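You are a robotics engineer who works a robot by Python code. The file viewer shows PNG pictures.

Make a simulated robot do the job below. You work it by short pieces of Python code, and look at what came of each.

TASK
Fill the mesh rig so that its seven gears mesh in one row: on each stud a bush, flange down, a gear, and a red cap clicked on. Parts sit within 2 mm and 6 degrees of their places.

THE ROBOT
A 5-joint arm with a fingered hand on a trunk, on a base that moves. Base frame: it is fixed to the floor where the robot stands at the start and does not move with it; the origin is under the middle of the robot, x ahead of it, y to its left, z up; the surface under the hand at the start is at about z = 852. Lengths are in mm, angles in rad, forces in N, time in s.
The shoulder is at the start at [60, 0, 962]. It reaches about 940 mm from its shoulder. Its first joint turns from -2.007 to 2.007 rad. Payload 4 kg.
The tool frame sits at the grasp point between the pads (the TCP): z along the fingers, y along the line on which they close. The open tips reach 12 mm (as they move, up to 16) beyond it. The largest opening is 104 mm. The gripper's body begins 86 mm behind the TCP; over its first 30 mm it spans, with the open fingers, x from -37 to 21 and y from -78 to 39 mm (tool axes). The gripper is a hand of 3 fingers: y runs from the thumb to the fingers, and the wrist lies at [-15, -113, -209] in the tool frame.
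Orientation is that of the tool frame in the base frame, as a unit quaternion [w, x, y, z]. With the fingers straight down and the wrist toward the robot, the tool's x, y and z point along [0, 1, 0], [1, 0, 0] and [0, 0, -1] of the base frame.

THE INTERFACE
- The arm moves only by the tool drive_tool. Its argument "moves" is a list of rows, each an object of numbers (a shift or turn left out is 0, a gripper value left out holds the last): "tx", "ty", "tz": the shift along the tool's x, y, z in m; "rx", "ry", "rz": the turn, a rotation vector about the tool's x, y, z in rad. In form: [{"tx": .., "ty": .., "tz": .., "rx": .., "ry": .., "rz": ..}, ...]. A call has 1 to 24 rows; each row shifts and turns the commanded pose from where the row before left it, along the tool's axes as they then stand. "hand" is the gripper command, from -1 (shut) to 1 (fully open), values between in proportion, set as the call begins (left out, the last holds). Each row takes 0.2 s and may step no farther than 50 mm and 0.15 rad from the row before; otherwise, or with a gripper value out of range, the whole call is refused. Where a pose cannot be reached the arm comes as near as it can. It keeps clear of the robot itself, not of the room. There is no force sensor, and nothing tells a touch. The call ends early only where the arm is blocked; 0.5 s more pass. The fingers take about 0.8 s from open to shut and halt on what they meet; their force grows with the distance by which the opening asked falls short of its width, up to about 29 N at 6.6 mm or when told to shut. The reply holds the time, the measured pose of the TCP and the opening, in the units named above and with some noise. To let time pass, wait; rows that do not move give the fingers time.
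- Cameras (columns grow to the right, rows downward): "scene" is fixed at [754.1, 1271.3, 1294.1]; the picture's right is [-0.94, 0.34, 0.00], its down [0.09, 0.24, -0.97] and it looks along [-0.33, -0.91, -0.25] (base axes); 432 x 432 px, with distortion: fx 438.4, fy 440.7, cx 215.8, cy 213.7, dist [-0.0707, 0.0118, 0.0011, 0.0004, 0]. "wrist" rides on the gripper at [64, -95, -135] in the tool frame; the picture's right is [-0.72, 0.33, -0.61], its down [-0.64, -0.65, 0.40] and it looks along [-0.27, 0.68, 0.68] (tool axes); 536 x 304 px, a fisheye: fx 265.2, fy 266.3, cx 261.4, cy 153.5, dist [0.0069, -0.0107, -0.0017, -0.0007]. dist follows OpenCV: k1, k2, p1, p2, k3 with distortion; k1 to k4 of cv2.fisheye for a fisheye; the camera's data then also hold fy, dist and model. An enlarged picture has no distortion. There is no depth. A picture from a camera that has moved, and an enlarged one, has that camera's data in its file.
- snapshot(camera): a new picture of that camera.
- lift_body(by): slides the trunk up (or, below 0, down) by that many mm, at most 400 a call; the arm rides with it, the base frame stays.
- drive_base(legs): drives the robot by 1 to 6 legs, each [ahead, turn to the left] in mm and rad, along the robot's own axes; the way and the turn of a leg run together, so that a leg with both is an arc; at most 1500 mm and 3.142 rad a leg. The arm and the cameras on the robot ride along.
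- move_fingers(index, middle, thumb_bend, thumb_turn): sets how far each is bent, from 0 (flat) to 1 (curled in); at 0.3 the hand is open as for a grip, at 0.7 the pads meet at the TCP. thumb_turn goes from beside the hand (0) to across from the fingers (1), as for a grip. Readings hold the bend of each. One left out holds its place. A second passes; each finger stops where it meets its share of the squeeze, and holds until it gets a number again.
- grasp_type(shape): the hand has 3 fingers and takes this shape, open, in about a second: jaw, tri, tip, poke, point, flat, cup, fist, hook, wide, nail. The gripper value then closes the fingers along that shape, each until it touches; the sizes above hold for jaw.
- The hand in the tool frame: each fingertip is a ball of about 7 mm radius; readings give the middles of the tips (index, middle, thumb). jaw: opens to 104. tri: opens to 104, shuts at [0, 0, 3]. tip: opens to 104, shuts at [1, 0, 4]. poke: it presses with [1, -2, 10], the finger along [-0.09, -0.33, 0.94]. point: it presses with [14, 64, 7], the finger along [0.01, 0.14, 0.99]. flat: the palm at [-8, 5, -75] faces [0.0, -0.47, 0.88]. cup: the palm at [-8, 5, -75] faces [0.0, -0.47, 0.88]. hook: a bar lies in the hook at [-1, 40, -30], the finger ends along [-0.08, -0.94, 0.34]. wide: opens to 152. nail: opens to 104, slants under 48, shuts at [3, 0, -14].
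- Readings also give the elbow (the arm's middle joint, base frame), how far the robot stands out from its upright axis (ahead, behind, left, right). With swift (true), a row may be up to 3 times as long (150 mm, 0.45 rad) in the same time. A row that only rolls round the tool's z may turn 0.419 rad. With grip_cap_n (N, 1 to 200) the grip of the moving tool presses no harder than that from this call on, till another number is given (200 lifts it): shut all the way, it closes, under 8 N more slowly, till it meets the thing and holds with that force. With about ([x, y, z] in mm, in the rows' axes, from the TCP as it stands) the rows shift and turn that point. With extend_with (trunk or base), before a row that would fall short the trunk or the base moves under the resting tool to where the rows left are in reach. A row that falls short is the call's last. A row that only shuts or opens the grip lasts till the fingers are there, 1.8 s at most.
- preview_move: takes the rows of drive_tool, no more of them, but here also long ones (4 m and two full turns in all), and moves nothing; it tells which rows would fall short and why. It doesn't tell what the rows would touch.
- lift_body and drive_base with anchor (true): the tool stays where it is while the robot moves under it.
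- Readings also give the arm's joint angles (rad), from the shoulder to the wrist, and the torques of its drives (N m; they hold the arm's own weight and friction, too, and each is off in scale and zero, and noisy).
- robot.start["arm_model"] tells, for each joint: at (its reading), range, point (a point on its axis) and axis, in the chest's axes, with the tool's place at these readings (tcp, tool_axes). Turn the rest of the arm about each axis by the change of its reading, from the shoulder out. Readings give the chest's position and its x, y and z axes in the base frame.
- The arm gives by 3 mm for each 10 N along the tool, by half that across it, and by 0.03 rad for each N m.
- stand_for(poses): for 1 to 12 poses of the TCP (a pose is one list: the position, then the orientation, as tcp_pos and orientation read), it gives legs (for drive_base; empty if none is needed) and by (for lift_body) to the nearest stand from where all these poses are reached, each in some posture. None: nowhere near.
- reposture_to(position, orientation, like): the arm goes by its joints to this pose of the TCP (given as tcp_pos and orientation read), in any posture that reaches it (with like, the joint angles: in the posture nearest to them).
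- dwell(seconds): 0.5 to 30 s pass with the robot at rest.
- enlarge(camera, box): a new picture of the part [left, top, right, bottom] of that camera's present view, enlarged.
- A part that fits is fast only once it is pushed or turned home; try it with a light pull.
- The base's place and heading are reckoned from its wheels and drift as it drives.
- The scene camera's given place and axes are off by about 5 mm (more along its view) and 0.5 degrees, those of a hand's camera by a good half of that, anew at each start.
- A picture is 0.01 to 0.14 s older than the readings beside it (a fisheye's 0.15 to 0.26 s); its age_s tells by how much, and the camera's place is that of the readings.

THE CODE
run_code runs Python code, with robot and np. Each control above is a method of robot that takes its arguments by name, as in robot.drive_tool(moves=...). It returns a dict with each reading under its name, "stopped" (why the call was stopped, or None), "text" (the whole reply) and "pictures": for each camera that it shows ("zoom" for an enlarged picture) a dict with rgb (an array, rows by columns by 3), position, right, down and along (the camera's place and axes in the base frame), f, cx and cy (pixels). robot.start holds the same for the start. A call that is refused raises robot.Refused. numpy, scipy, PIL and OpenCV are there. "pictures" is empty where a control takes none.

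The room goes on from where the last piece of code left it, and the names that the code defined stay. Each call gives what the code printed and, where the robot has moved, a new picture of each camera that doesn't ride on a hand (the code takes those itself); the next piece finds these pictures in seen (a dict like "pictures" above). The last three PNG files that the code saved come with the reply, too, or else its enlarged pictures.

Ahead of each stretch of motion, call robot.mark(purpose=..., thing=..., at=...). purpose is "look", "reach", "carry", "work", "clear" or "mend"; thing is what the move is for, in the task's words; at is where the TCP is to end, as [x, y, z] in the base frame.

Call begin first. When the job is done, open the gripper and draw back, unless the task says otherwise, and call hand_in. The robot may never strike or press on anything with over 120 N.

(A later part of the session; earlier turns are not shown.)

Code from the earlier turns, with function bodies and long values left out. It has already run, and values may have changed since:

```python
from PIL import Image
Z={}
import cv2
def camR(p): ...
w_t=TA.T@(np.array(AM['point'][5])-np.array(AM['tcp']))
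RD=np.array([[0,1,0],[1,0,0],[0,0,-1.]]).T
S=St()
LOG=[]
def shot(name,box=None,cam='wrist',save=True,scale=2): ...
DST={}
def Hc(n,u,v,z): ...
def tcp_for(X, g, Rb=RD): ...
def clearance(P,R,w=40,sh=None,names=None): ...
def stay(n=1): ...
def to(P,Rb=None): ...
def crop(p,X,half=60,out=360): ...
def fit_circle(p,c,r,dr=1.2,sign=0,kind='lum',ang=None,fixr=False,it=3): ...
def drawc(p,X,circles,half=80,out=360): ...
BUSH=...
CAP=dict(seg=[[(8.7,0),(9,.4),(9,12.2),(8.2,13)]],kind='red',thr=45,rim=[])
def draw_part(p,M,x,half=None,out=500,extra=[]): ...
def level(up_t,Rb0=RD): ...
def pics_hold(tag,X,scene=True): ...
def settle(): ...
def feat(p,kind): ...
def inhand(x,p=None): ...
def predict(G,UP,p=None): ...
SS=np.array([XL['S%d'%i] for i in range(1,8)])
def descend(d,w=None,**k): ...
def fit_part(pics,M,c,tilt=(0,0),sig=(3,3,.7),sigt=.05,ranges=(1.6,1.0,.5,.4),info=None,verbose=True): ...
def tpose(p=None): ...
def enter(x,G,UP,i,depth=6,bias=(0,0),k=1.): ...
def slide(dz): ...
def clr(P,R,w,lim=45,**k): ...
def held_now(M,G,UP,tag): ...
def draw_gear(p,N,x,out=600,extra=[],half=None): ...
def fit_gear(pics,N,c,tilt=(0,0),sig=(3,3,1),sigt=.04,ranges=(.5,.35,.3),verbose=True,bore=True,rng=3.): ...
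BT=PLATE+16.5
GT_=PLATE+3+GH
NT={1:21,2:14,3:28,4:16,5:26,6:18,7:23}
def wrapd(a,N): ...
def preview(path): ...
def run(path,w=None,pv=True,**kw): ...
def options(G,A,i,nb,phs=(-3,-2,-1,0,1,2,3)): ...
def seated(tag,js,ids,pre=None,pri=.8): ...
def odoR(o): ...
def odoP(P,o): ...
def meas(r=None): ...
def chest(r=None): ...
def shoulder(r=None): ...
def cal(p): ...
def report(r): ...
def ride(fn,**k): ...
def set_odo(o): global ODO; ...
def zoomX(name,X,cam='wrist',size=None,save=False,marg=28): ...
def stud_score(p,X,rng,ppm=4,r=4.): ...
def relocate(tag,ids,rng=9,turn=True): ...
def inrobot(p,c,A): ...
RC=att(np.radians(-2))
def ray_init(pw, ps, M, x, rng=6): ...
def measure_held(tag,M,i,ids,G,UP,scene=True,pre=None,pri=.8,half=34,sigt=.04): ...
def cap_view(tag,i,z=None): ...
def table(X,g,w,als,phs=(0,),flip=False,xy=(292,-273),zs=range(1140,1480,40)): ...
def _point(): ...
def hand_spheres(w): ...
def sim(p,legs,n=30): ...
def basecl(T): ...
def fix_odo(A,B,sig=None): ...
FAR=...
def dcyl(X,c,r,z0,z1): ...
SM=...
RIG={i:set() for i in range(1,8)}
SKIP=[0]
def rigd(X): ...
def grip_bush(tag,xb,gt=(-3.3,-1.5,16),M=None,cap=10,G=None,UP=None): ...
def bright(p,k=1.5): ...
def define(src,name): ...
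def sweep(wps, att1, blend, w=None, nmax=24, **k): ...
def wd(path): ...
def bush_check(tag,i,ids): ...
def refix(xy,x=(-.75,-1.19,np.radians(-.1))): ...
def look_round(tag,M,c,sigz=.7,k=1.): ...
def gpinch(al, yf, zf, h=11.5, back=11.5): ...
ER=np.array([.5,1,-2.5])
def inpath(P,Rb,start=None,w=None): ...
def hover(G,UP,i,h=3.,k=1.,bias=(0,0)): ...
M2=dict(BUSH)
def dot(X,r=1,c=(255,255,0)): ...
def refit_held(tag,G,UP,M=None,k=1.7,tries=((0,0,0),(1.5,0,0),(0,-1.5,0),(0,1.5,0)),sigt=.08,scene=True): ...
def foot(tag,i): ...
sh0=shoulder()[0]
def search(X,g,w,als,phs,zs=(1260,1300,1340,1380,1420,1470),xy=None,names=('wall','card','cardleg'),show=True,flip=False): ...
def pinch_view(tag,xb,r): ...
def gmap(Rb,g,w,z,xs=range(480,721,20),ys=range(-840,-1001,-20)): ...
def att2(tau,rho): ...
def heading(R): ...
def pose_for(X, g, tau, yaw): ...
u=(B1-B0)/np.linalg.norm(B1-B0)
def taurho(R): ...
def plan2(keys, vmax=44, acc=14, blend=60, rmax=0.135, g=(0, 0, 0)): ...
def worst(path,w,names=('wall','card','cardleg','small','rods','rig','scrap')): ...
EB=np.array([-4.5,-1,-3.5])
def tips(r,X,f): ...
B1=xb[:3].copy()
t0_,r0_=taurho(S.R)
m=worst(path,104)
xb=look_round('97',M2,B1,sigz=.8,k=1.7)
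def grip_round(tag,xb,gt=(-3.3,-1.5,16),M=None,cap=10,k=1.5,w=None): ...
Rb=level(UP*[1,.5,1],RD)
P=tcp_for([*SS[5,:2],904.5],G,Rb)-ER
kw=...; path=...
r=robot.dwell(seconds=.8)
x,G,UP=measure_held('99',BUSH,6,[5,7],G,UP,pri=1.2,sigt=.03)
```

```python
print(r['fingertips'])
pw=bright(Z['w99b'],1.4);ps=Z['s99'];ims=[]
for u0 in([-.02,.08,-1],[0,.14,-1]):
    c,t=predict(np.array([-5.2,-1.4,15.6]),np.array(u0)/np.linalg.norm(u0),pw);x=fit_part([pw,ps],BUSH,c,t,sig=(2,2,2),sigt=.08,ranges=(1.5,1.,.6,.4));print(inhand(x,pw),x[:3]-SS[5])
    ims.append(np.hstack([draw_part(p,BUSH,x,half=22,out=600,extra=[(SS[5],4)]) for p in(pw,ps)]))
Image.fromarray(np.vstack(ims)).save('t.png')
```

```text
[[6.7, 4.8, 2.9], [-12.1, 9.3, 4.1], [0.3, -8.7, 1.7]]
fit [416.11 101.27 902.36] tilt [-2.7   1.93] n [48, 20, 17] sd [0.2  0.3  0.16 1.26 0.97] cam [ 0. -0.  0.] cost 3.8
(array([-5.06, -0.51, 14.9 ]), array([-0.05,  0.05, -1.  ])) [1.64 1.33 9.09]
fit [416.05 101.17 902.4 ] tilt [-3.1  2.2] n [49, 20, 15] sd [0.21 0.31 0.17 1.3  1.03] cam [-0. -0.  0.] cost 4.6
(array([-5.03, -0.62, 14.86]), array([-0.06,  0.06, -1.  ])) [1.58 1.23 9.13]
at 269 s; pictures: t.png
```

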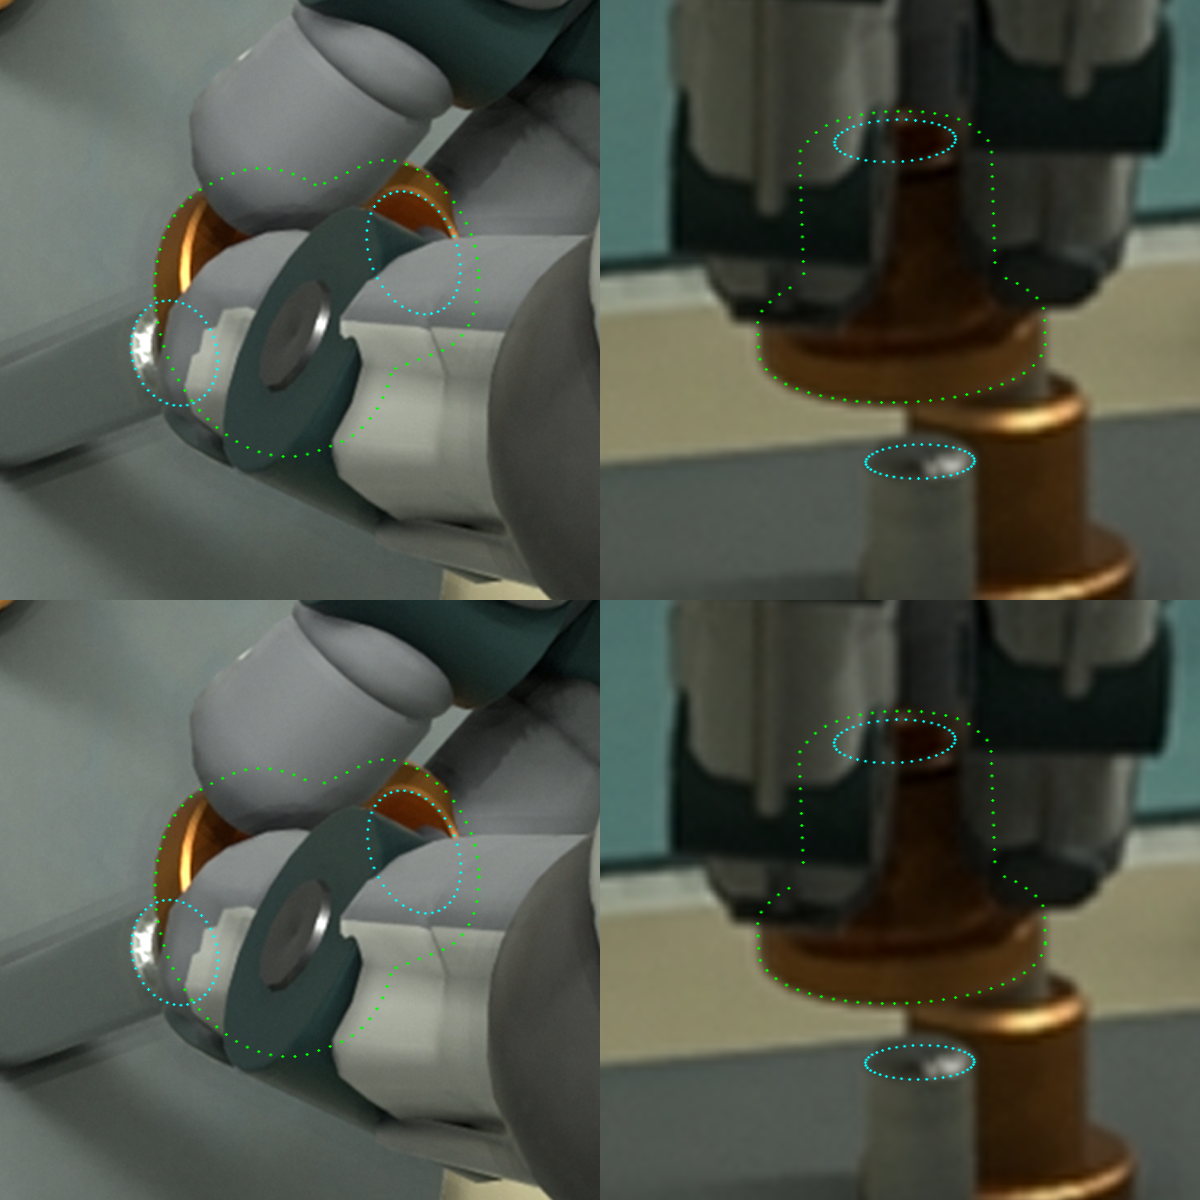

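```python
G,UP=inhand(x,pw);enter(x,G,UP,6,depth=6,k=.5,bias=(0,-.4));e=held_now(BUSH,G,UP,'100')
P,R=tpose();print(P+R@G,clr(P,R,12))
s=zoomX('s100',SS[5],'scene');Image.fromarray(np.hstack([cv2.resize(Z['w100b']['rgb'],(700,700)),crop(s,SS[5],60,700)])).save('t.png')
```

```text
t 270.0 tcp [409.68 100.11 904.8 ] err [ 0.98 -0.9  -3.54] rot [ 0.04 -0.08 -0.15] w 6.2 
slip [0.2  0.3  0.06] 0.34 up [-0.07  0.04 -1.  ]
[414.12  97.81 888.87] {'rig': 13}
at 270 s; pictures: scene, t.png
```

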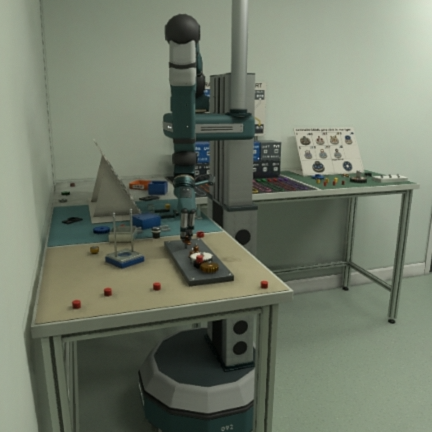

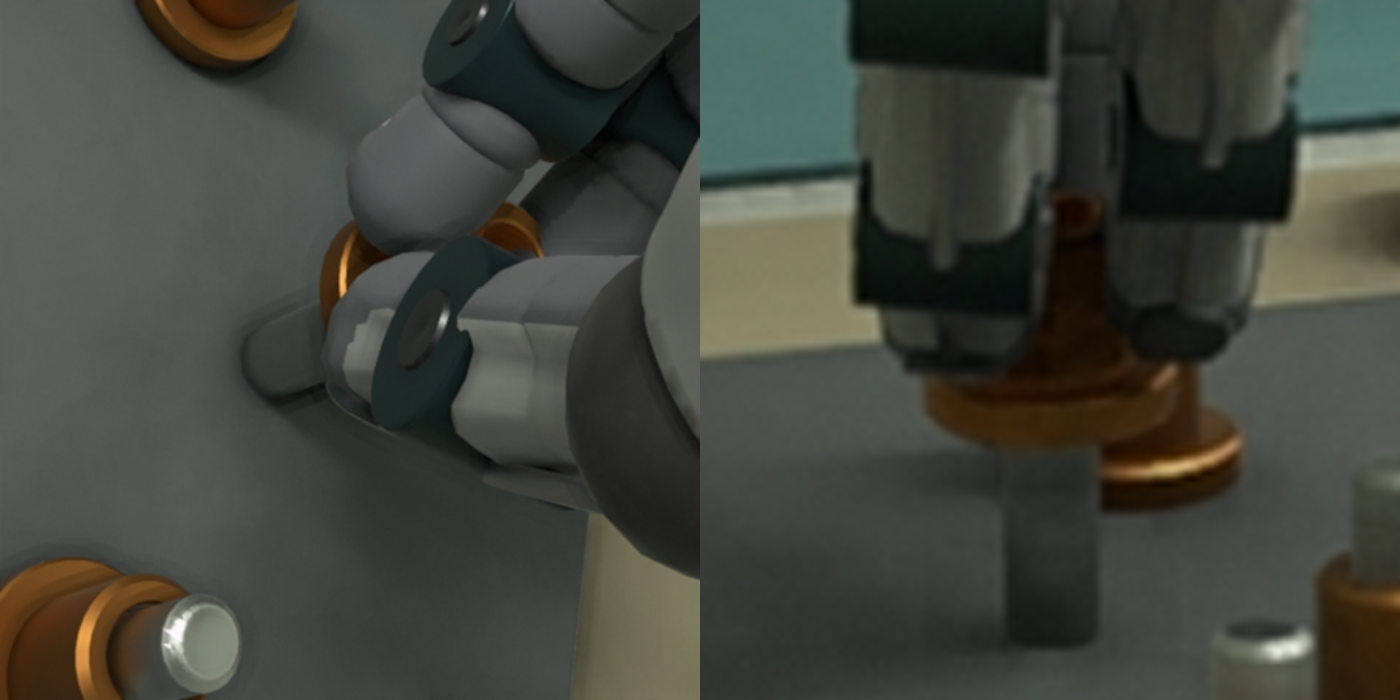

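```python
slide(6)
robot.mark(purpose='clear',thing='bush',at=[*map(float,S.P[:2]),930.])
run(stay(1),w=31);bush_check('101',6,[5,7]);RIG[6]={'b'};SKIP[0]=0
p=bright(zoomX('w96cap',[*FAR['cap7'],858],size=60),1.5) if 0 else None
c=Hc('w96',446,287,860);print(c,FAR['cap7'])
SM.pop('cap7');P=tcp_for([568.5,-914,851.3],[-2.8,-1.6,11.2],RC)-EB+[0,0,26]
path,kw=sweep([S.P+[0,0,55],[590,70,1100],[718,-160,1208],[705,-450,1222],[600,-780,1210],P+[0,8,80],P],RC,[40,100,160,160,160,60],w=33)
print(wd(path),worst(path,33),preview(path))
```

```text
t 270.9 tcp [408.18 100.13 897.6 ] err [-0.52 -0.88 -4.74] rot [ 0.18  0.13 -0.03] w 6.2 
t 272.0 tcp [408.09 100.43 897.5 ] err [-0.61 -0.58 -4.84] rot [ 0.18  0.13 -0.03] w 29.8 
 stud 5 [ 0.54 -1.44  0.  ] 4.04 0.05 True
 stud 7 [ 0.66 -1.75  0.  ] 4.03 0.03 True
 camera shift [-0.38  1.75 -0.32]
fit [413.92  99.62 869.34] tilt [0.17 0.14] n [120, 27] sd [0.27 0.25 0.5  0.34 0.49] cam [ 0.  0. -0.] cost 8.0
bush off [-0.55 -0.32  0.54]
[ 573.5  -913.08  860.  ] (np.float64(567.9826350095684), np.float64(-914.3697983329291))
rows 24 vmax 72 {'wall': 38, 'card': 29, 'rig': 16}
315 {'wall': 38, 'card': 29, 'rods': 43, 'rig': 16, 'small': 41} True
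at 272 s; pictures: scene, t.png
```

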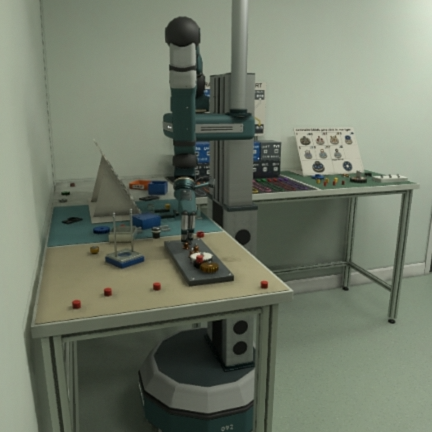

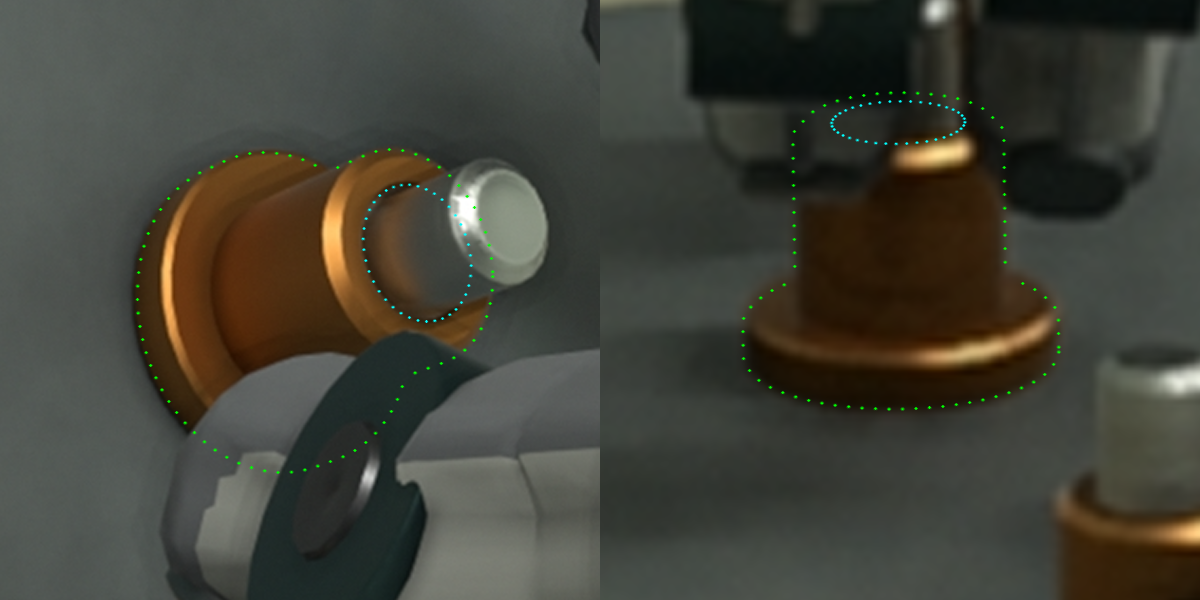

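```python
print(S.r['time_s'], S.P, tpose()[0], S.w, RIG)
P=tcp_for([569.5,-913.5,851.3],[-2.8,-1.6,11.2],RC)-EB+[0,0,26]
path,kw=sweep([S.P+[0,0,55],[585,80,1110],[712,-160,1212],[703,-450,1225],[605,-800,1225],P+[0,6,85],P],RC,[40,100,160,160,150,60],w=33)
print(wd(path),worst(path,33),preview(path))
```

```text
272.0 [408.7  101.01 902.34] [408.27 102.21 896.78] 31 {1: {'b', 'g'}, 2: {'b', 'g', 'c'}, 3: {'b', 'g'}, 4: {'b'}, 5: {'b'}, 6: {'b'}, 7: {'b'}}
rows 24 vmax 72 {'card': 36, 'rig': 16}
311 {'wall': 42, 'card': 36, 'rods': 51, 'rig': 16, 'small': 41} True
at 272 s; pictures: scene
```

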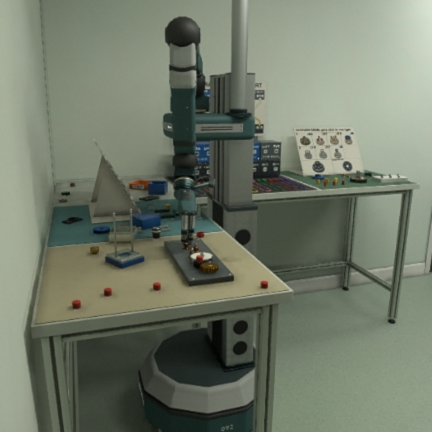

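```python
robot.mark(purpose='reach',thing='red cap',at=[*map(float,P[:2]),863.])
run(path,w=33,**kw);r=robot.dwell(seconds=.7);report(r)
xc=look_round('102',CAP,[569.5,-913.5,851.4],sigz=.7,k=1.5)
```

```text
t 277.2 tcp [ 572.16 -913.45  888.4 ] err [-4.89 -0.93 -3.65] rot [-0.    0.07 -0.45] w 31.9 
t 277.9 tcp [ 572.06 -913.35  888.2 ] err [-4.99 -0.83 -3.85] rot [-0.12  0.04 -0.45] w 31.9 
fit [ 569.49 -914.01  852.36] tilt [-0.01 -0.02] n [141] sd [0.06 0.25 0.34 0.11 0.11] cam [ 0.  0. -0.] cost 8.9
rel [-1.02 -3.87 35.53]
at 278 s; pictures: scene, t.png
```

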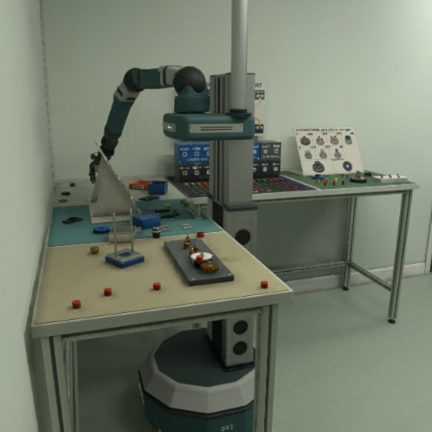

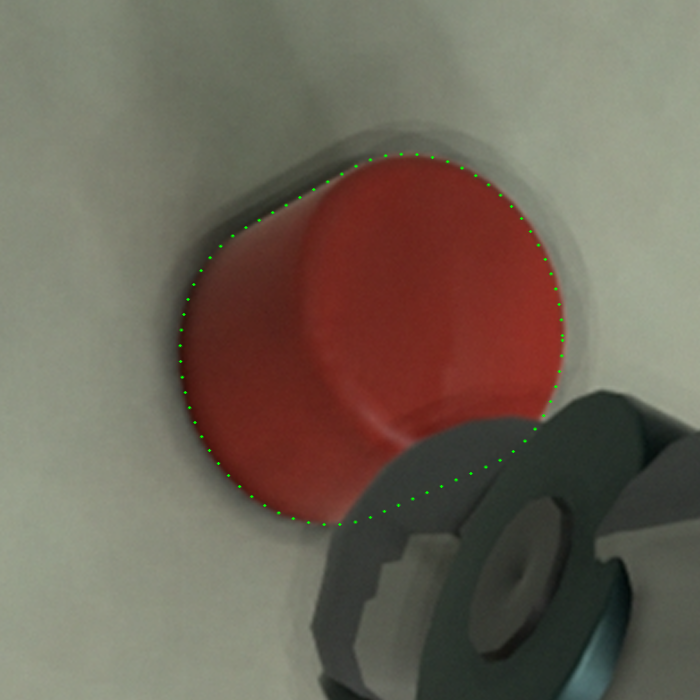

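```python
G,UP=grip_round('103',xc,gt=(-2.1,-1.6,11.2),M=CAP)
SKIP[0]=1
Rb=RC;P=tcp_for([*SS[0,:2],905.5],[-3.3,-1,12],Rb)-ER
path,kw=sweep([S.P+[0,0,95],[610,-790,1225],[705,-450,1225],[712,-140,1205],[P[0]+25,P[1]-25,1040],P],Rb,[70,150,160,200,95])
print(wd(path),worst(path,16),preview(path))
```

```text
[  0.41   1.75 -24.4 ]
t 279.2 tcp [ 571.27 -912.64  864.2 ] err [-6.2  -1.87 -3.45] rot [-0.12  0.04 -0.55] w 31.9 
t 280.5 tcp [ 571.27 -912.74  864.4 ] err [-6.2  -1.97 -3.25] rot [-0.12  0.04 -0.55] w 10.3 
[0.65, 0.65, 0.66, 1.0] [[6.2, 13.2, 3.4], [-11.1, 13.1, 3.9], [0.5, -12.7, 3.2]]
fit [ 569.49 -912.62  852.04] tilt [-3.4  -1.71] n [97] sd [0.15 0.57 0.47 2.14 1.01] cam [ 0. -0. -0.] cost 5.7
in hand [-1.55 -2.73 10.15] [-0.   -0.03 -1.  ]
rows 24 vmax 78 {'card': 28, 'rig': 18}
303 {'wall': 49, 'card': 28, 'rig': 18, 'small': 43} True
at 281 s; pictures: scene, t.png
```

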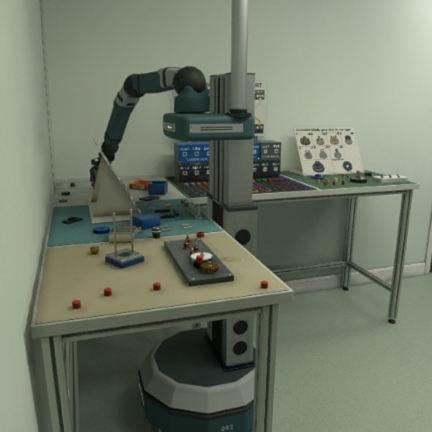

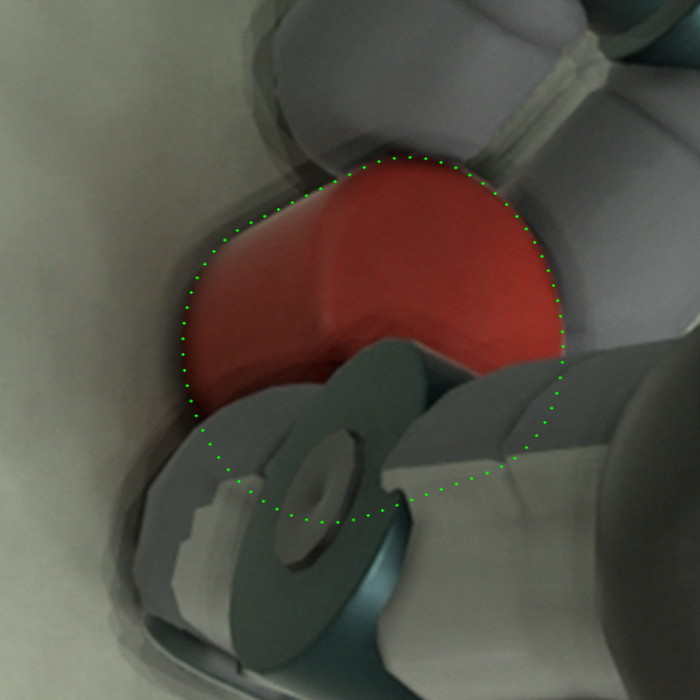

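```python
path,kw=sweep([S.P+[0,0,150],[615,-810,1238],[705,-450,1230],[712,-140,1205],[P[0]+25,P[1]-25,1040],P],Rb,[90,140,160,200,95])
m=worst(path,16);print(wd(path),m);assert m['card']>32
robot.mark(purpose='carry',thing='red cap',at=[*map(float,P[:2]),898.])
run(path,**kw);r=robot.dwell(seconds=.8);report(r);print(r['fingertips']);shot('w104')
x,G,UP=measure_held('104m',CAP,1,[3,4,5],np.array([-2.8,-1,11.2]),np.array([0,.02,-1.]),pri=1.2,sigt=.04)
```

```text
rows 24 vmax 81 {'card': 38, 'rig': 18}
303 {'wall': 48, 'card': 38, 'rig': 18, 'small': 43}
t 285.8 tcp [403.17 286.11 913.6 ] err [-0.39 -0.21 -6.43] rot [-0.04 -0.   -0.09] w 9.7 
t 286.6 tcp [402.86 285.82 913.7 ] err [-0.69 -0.51 -6.33] rot [-0.03  0.11 -0.09] w 9.7 
[[6.1, 11.1, 4.4], [-10.9, 12.0, 3.2], [-0.6, -12.3, 3.6]]
 stud 3 [ 0.5  -0.61  0.  ] 3.5 0.06 False
 stud 4 [-0.15 -0.18  0.  ] 4.0 0.04 True
 stud 5 [-0.42 -0.84  0.  ] 4.67 0.18 False
 camera shift [0.12 0.19 0.05]
ray shift (np.float64(18.396704843083665), np.float64(1.25))
fit [407.57 286.6  901.74] tilt [ 0.93 -1.31] n [81, 8] sd [0.29 0.58 0.29 1.42 1.24] cam [ 0.88 -0.18 -1.36] cost 7.9
in hand [-3.63 -0.28 10.52] [ 0.02  0.01 -1.  ] offset [0.45 0.61 8.46]
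at 287 s; pictures: scene, w104.png, t.png
```

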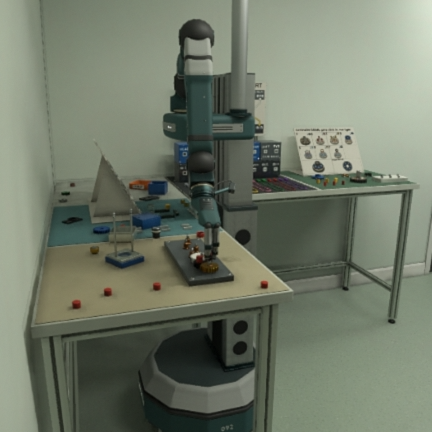

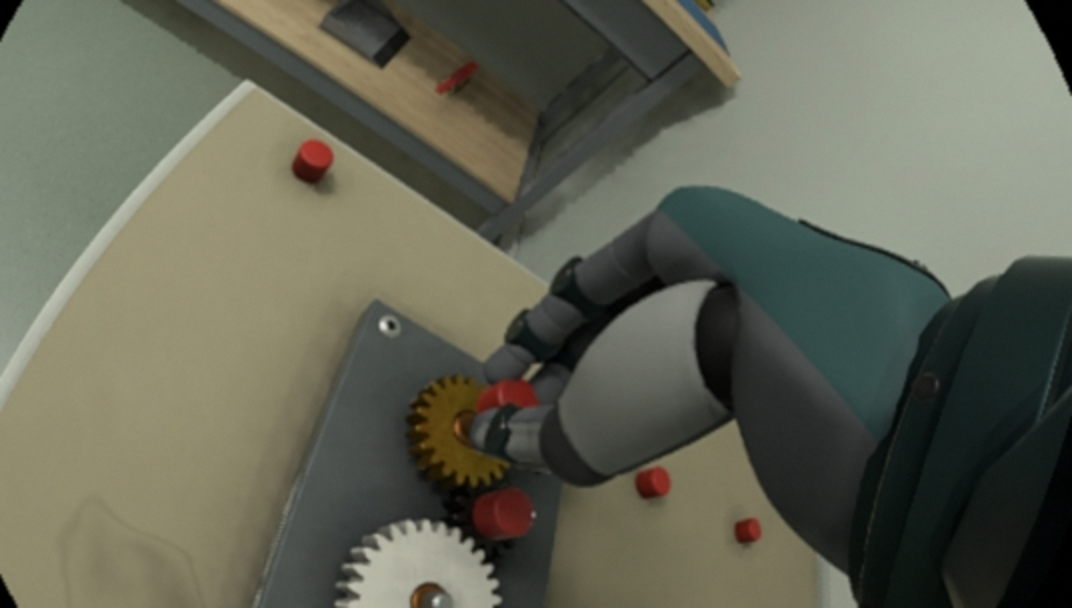

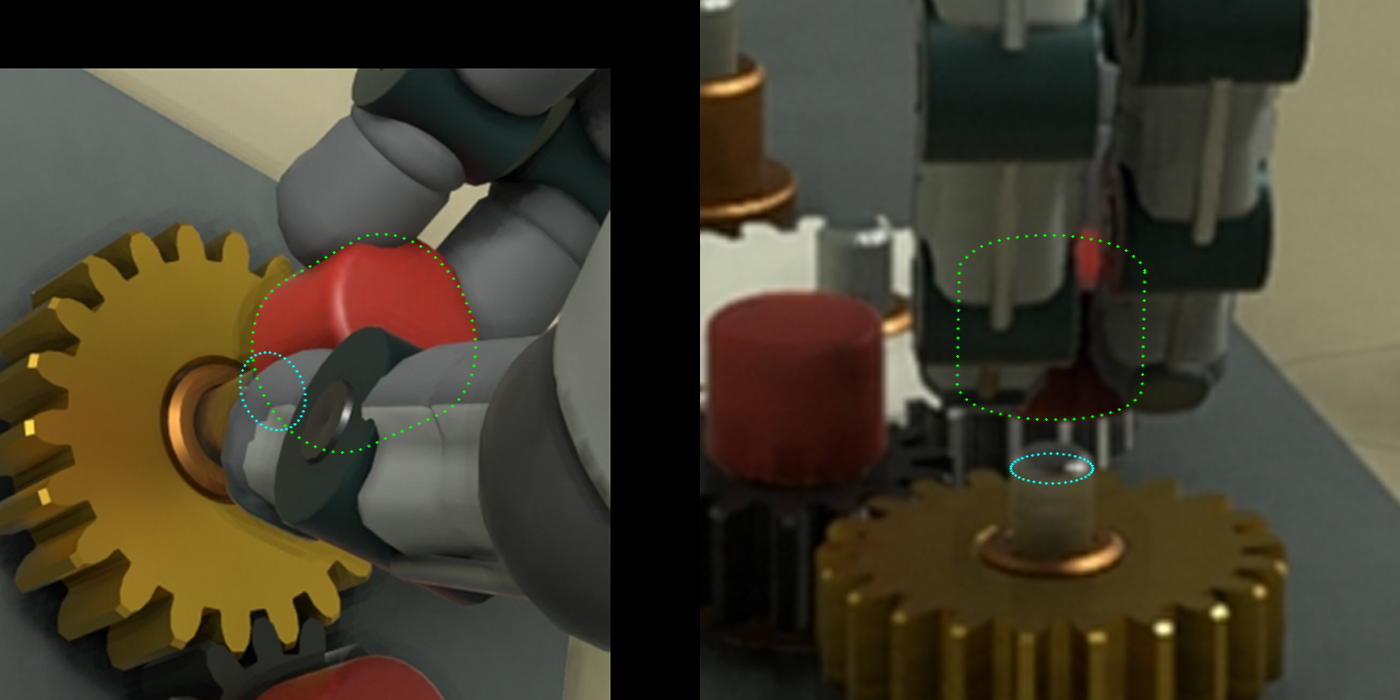

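```python
def locate2(tag,studs=(),gears=(),caps=(),pri=1.2,show=False):
    key=round(S.r['time_s'],2);DST[key]=np.zeros(6);shot('w'+tag,save=False);Rc=camR(Z['w'+tag]);A=np.eye(3)/pri**2;b=np.zeros(3);ims=[];ob=[]
    for i in studs:
        X=SS[i-1];p=zoomX('w%ss%d'%(tag,i),X,size=70);c,r,e=fit_circle(p,X,4,dr=2,sign=-1,kind='stud',it=4);ims.append(drawc(p,c,[(c,r)],half=70,out=300))
        if abs(r-4.03)<.15 and e<.08: ob.append(('stud',i,X,c,.15))
    for i in gears:
        N=NT[i];X=np.r_[SS[i-1,:2],GT_];p=zoomX('w%sg%d'%(tag,i),X,size=int(60+2.4*N));x=fit_gear([p],N,X,sig=(2,2,.01),sigt=.001,rng=2.5);ims.append(draw_gear(p,N,x,300,half=N+8));ob.append(('gear',i,X,x[:3],.25));GF[i]=x
    for i in caps:
        X=np.r_[SS[i-1,:2],886.1];p=zoomX('w%sc%d'%(tag,i),X+[0,0,7],size=70);x=fit_part([p],CAP,X,sig=(2,2,.01),sigt=.001,ranges=(2.5,1.2,.6,.4),verbose=False);ims.append(draw_part(p,CAP,x,out=300));ob.append(('cap',i,X,x[:3],.25))
    o=cal(Z['w'+tag])['position'];Ms=[]
    for n,i,X,c,s in ob: v=(c-o)/np.linalg.norm(c-o);M=np.eye(3)-np.outer(v,v);Ms.append(M);A+=M/s**2;b+=M@(X-c)/s**2
    d=np.linalg.solve(A,b);DST[key]=np.r_[Rc.T@d,0,0,0];print(' camera shift',d,[(n,i,round(float(np.linalg.norm(M@(X-c-d))),2)) for (n,i,X,c,s),M in zip(ob,Ms)])
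    if show: Image.fromarray(np.hstack(ims)).save('t2.png')
    return A,d
GF={}
def measure_cap(tag,i,G,UP,sigt=.03,sigz=.6,M=None,**k):
    M=CAP if M is None else M;A,d=locate2(tag,**k);pp=pics_hold(tag,SS[i-1]+[0,0,10],True);c,t=predict(G,UP)
    x=fit_part(pp[:1],M,c,t,sig=(2,2,sigz),sigt=sigt/2,ranges=(2.2,1.2,.6,.4),verbose=False);print('wrist only',inhand(x)[0])
    x=fit_part(pp,M,x[:3],x[3:5],sig=(2,2,2),sigt=sigt,ranges=(1.5,1.,.6,.4),info=A);g,u=inhand(x);print('in hand',g,u,'offset',x[:3]-SS[i-1])
    Image.fromarray(np.hstack([draw_part(p,M,x,half=28,out=700,extra=[(SS[i-1],4),(np.r_[SS[i-1,:2],BT-.8],7)]) for p in pp])).save('t.png');return x,g,u
x,G,UP=measure_cap('104n',1,np.array([-3.2,-.6,10.8]),np.array([0,.02,-1.]),studs=[4],gears=[1,3],caps=[2],show=True)
```

```text
gear [407.5 285.6 883.8] tilt [0.   0.01] phase 12.94 score 0.7 n [176] of 237 grow 0.1 sd [0.02 0.02 0.01 0.05 0.05 0.06] cost 14.9
gear [405.3  216.57 883.8 ] tilt [ 0.02 -0.02] phase 2.5 score 0.95 n [284] of 300 grow 0.12 sd [0.02 0.02 0.01 0.05 0.05 0.03] cost 16.1
 camera shift [-0.44  0.31  0.68] [('stud', 4, 0.12), ('gear', 1, 0.33), ('gear', 3, 0.63), ('cap', 2, 0.55)]
wrist only [-3.35 -0.67 10.04]
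fit [404.89 285.54 905.75] tilt [ 0.53 -0.55] n [95, 0] sd [0.5  0.53 0.73 1.31 1.13] cam [ 0.05  0.01 -0.08] cost 7.9
in hand [-2.68 -1.87  8.36] [ 0.01  0.02 -1.  ] offset [-2.24 -0.45 12.47]
at 287 s; pictures: t2.png, t.png
```

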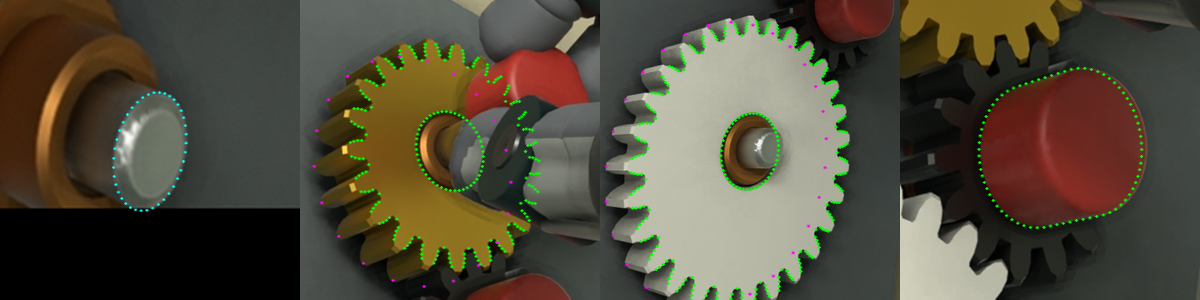

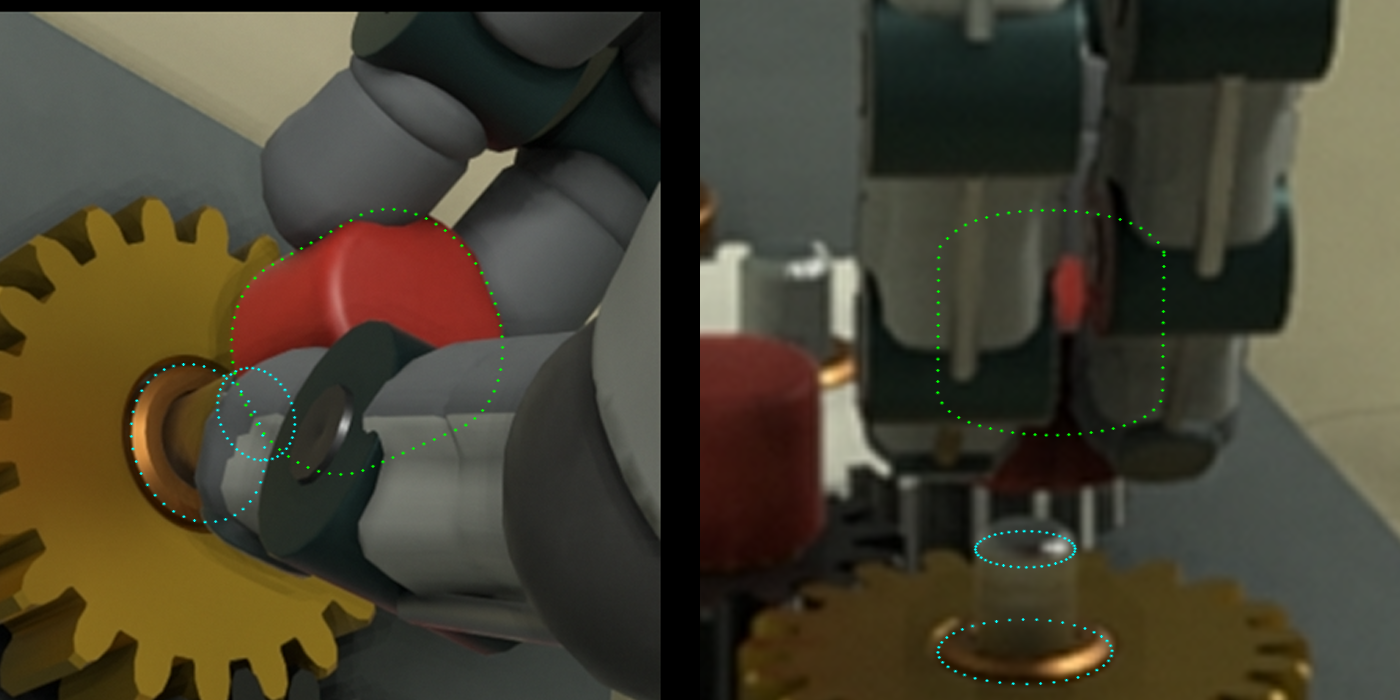

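```python
def cap_at(tag,i,x,z,sigt=.03):
    pw,ps=Z['w'+tag+'b'],Z['s'+tag];v=x[:3]-cal(pw)['position'];c=x[:3]+v*(z-x[2])/v[2]
    x=fit_part([pw,ps],CAP,c,x[3:5],sig=(2,2,.15),sigt=sigt,ranges=(1.,.6,.4));g,u=inhand(x,pw);print('in hand',g,u,'offset',x[:3]-SS[i-1])
    Image.fromarray(np.hstack([draw_part(p,CAP,x,half=24,out=700,extra=[(SS[i-1],4),(np.r_[SS[i-1,:2],BT-.8],7)]) for p in(pw,ps)])).save('t.png');return x,g,u
x,G,UP=cap_at('104n',1,x,901.8)
```

```text
fit [407.06 287.87 901.85] tilt [ 0.39 -0.54] n [66, 8] sd [0.14 0.18 0.12 1.14 1.02] cam [ 0. -0. -0.] cost 4.2
in hand [-4.25  0.76 12.36] [ 0.01  0.03 -1.  ] offset [-0.07  1.88  8.57]
at 287 s; pictures: t.png
```

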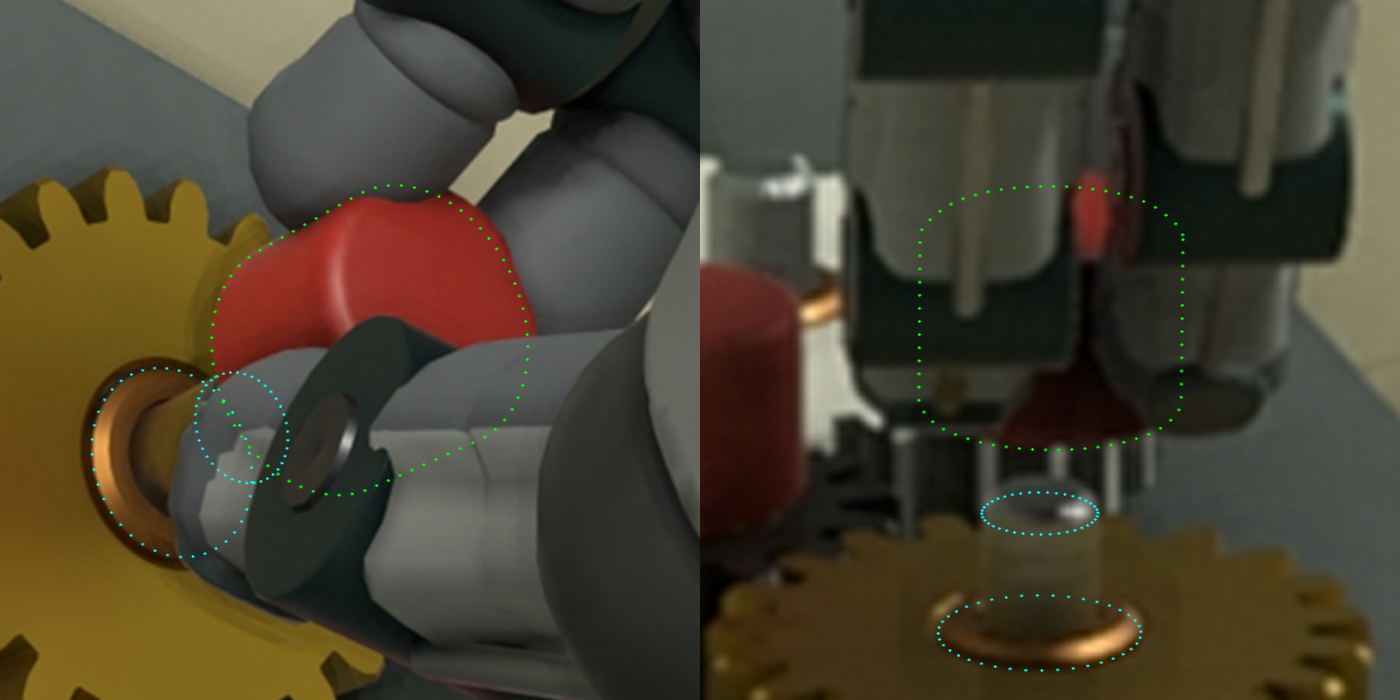

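```python
G=np.array([-3.9,.2,11.7]);UP=np.array([0,.04,-1.]);P,R=tpose();print(P+R@G-SS[0])
x0=Z['w104nb']
enter(x,G,UP,1,depth=4,k=0);settle()
def cap_look(tag,i,ref=None):
    s=zoomX('s'+tag,SS[i-1],'scene');shot('w'+tag,save=False);w=shot('w'+tag+'b',[196,166,286,256],save=False);c=np.array([*SS[i-1,:2],886.1])
    a=cv2.resize(w['rgb'],(700,700),interpolation=cv2.INTER_CUBIC).copy()
    if ref is not None:
        m=cv2.resize((feat(ref,'red')[...,0]>45).astype(np.uint8)*255,(700,700),interpolation=cv2.INTER_LINEAR)>127;cs,_=cv2.findContours(m.astype(np.uint8),cv2.RETR_LIST,cv2.CHAIN_APPROX_NONE)
        for c_ in cs:
            for q in c_[::6,0]: cv2.circle(a,tuple(int(v) for v in q),1,(0,255,0),-1)
    Image.fromarray(np.hstack([a,draw_part(s,CAP,np.r_[c,0,0],half=24,out=700)])).save('t.png');return w
w1=cap_look('105',1,x0)
```

```text
[-0.55  1.39  9.2 ]
t 288.0 tcp [404.25 284.5  904.8 ] err [ 0.15 -0.44 -3.22] rot [ 0.07 -0.01 -0.1 ] w 9.4 
t 288.5 tcp [404.35 284.5  904.8 ] err [ 0.25 -0.44 -3.22] rot [ 0.07 -0.01 -0.1 ] w 9.4
at 288 s; pictures: scene, t.png
```

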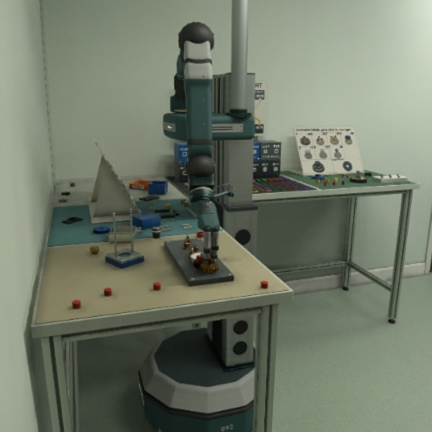

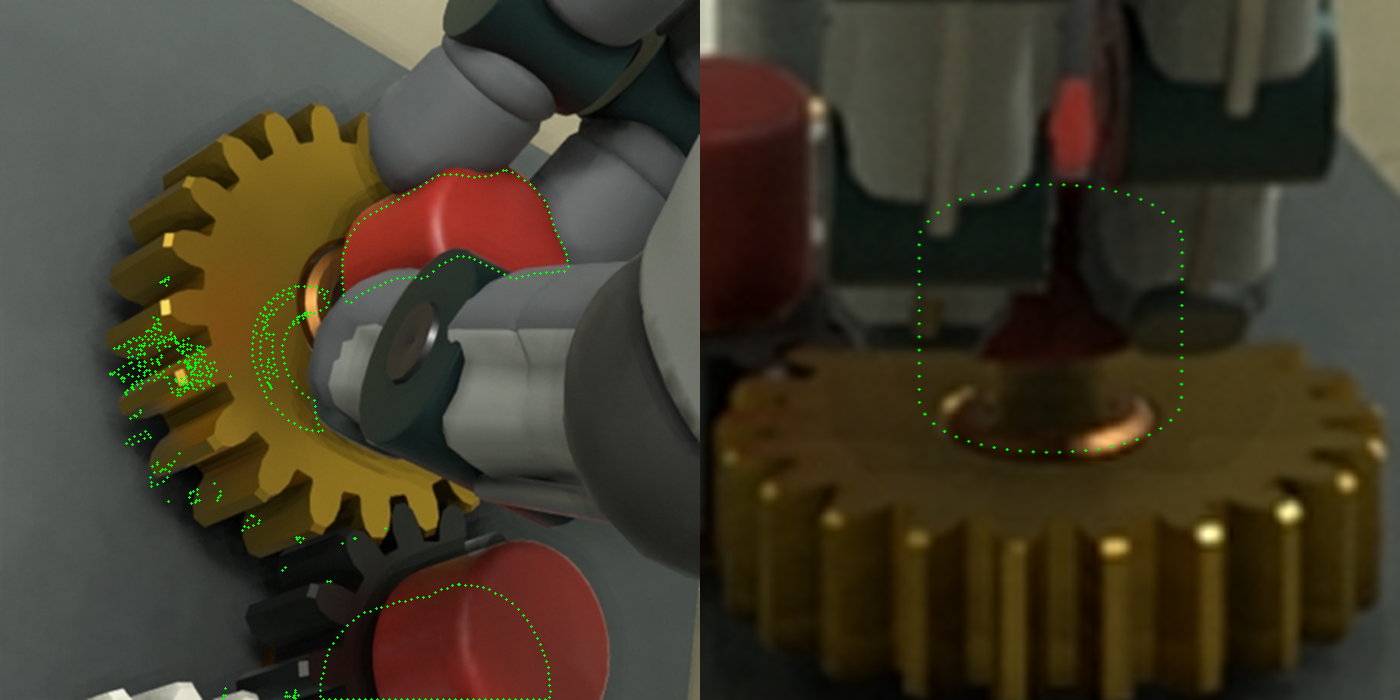

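```python
for Pc,_,q in LOG[-5:]: print(q['time_s'],Pc,meas(q)[0]-Pc,q['joint torques'])
print('first cap:')
for Pc,_,q in LOG:
    if 126<q['time_s']<141: print(q['time_s'],Pc,meas(q)[0]-Pc,q['joint torques'],q['width'])
```

```text
280.5 [ 577.46 -910.77  867.65] [-6.2  -1.97 -3.25] [0.18, -23.27, 0.03, -4.28, 0.16, -0.7, 0.1]
285.8 [403.55 286.32 920.03] [-0.39 -0.21 -6.43] [0.03, -20.68, -0.08, -1.98, 0.2, -0.64, 0.18]
286.6 [403.55 286.32 920.03] [-0.69 -0.51 -6.33] [0.31, -20.38, 0.15, -2.21, 0.13, -0.63, 0.15]
288.0 [404.1  284.94 908.02] [ 0.15 -0.44 -3.22] [0.88, -19.25, -0.12, -2.11, 0.19, -0.52, 0.07]
288.5 [404.1  284.94 908.02] [ 0.25 -0.44 -3.22] [0.73, -19.24, 0.0, -1.59, 0.13, -0.42, 0.11]
first cap:
126.6 [293.23 343.4  868.8 ] [-0.97 -0.76 -2.4 ] [0.68, -16.01, -0.09, -5.38, 0.14, -0.61, 0.14] 33.2
128.1 [293.23 343.4  868.8 ] [-1.07 -0.76 -2.3 ] [0.47, -15.63, -0.25, -5.09, 0.18, -0.51, 0.14] 10.2
130.2 [426.9  260.13 915.99] [-1.68 -2.05 -1.29] [0.61, -18.99, 0.1, -5.77, 0.13, -0.65, 0.11] 10.6
130.7 [426.9  260.13 915.99] [-1.78 -2.35 -0.99] [0.59, -18.64, -0.2, -6.05, 0.14, -0.58, 0.1] 10.6
131.6 [422.21 263.4  911.84] [-2.79 -1.61 -2.54] [0.16, -18.25, -0.22, -6.14, 0.17, -0.67, 0.18] 10.6
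132.1 [422.21 263.4  911.84] [-2.79 -1.61 -2.54] [0.59, -18.83, -0.06, -5.99, 0.25, -0.58, 0.12] 10.6
133.4 [421.71 262.8  904.84] [-0.39 -1.01 -2.34] [0.31, -18.49, 0.18, -5.97, 0.2, -0.89, 0.17] 10.5
134.9 [421.71 262.8  897.84] [-2.49 -0.61  2.26] [3.51, -14.56, -0.16, -3.98, 0.23, -0.2, -0.1] 9.1
135.8 [421.71 262.8  892.84] [-2.09  0.99  3.96] [5.58, -11.11, 0.19, -2.23, 0.17, 0.09, -0.23] 9.3
137.1 [421.21 264.1  902.84] [-2.59  0.59 -3.14] [3.69, -19.75, 0.13, -7.44, 0.12, -1.03, 0.04] 8.9
138.3 [421.21 264.1  902.84] [-1.29 -0.71 -1.64] [0.24, -18.7, 0.22, -6.0, 0.18, -0.66, 0.13] 33.5
140.6 [225. 175. 985.] [-1.41 -0.83 -1.7 ] [0.15, -7.99, 0.07, -6.04, 0.22, -0.52, 0.15] 32.6
at 288 s; pictures: none, as the robot has not moved
```

```python
robot.mark(purpose='work',thing='red cap',at=[*map(float,S.P[:2]),898.])
def press(dz,cap=15):
    P0=S.P.copy();n=int(np.ceil(dz/2.6));r=run([to(P0-[0,0,dz*(k+1)/n])[0] for k in range(n)],w=0,grip_cap_n=cap,pv=False);S.w=16;print(r['joint torques'],r['fingertips']);return r
press(13.8);w2=cap_look('106',1,w1)
```

```text
t 289.9 tcp [403.64 283.81 896.  ] err [-0.46 -1.13  1.78] rot [ 0.4  -0.17  0.13] w 10.4 
[3.13, -13.48, 0.02, -0.35, 0.18, 0.37, -0.1] [[6.4, 10.0, 2.8], [-11.1, 11.8, 3.2], [-1.0, -11.6, 3.0]]
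at 290 s; pictures: scene, t.png
```

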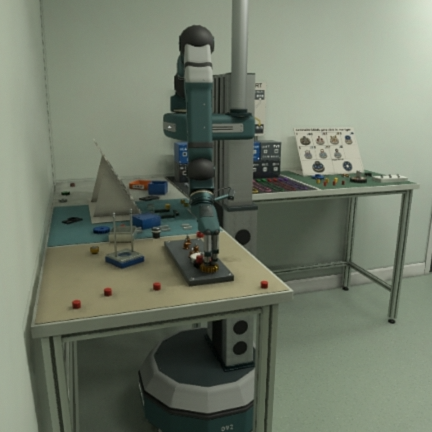

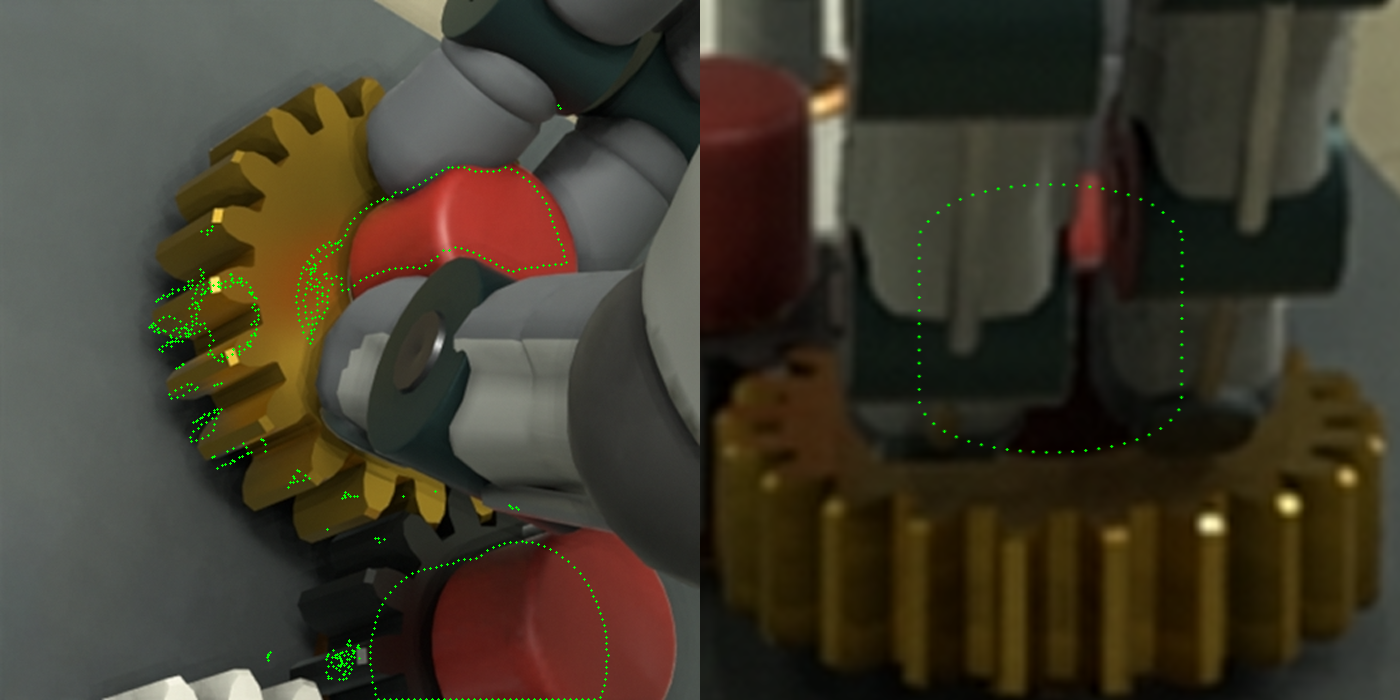

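```python
def pull(dz=8.5,cap=8):
    P0=S.P.copy();r=run([to(P0+[0,0,dz*k/3])[0] for k in(1,2,3)],w=0,grip_cap_n=cap);S.w=16;print(r['joint torques']);return r
pull(9);w3=cap_look('107',1,w2)
```

```text
t 291.2 tcp [404.23 283.6  898.9 ] err [ 0.13 -1.34 -4.32] rot [-0.07 -0.23  0.16] w 8.7 
[1.59, -20.89, 0.0, -2.68, 0.19, -0.64, 0.08]
at 291 s; pictures: scene, t.png
```

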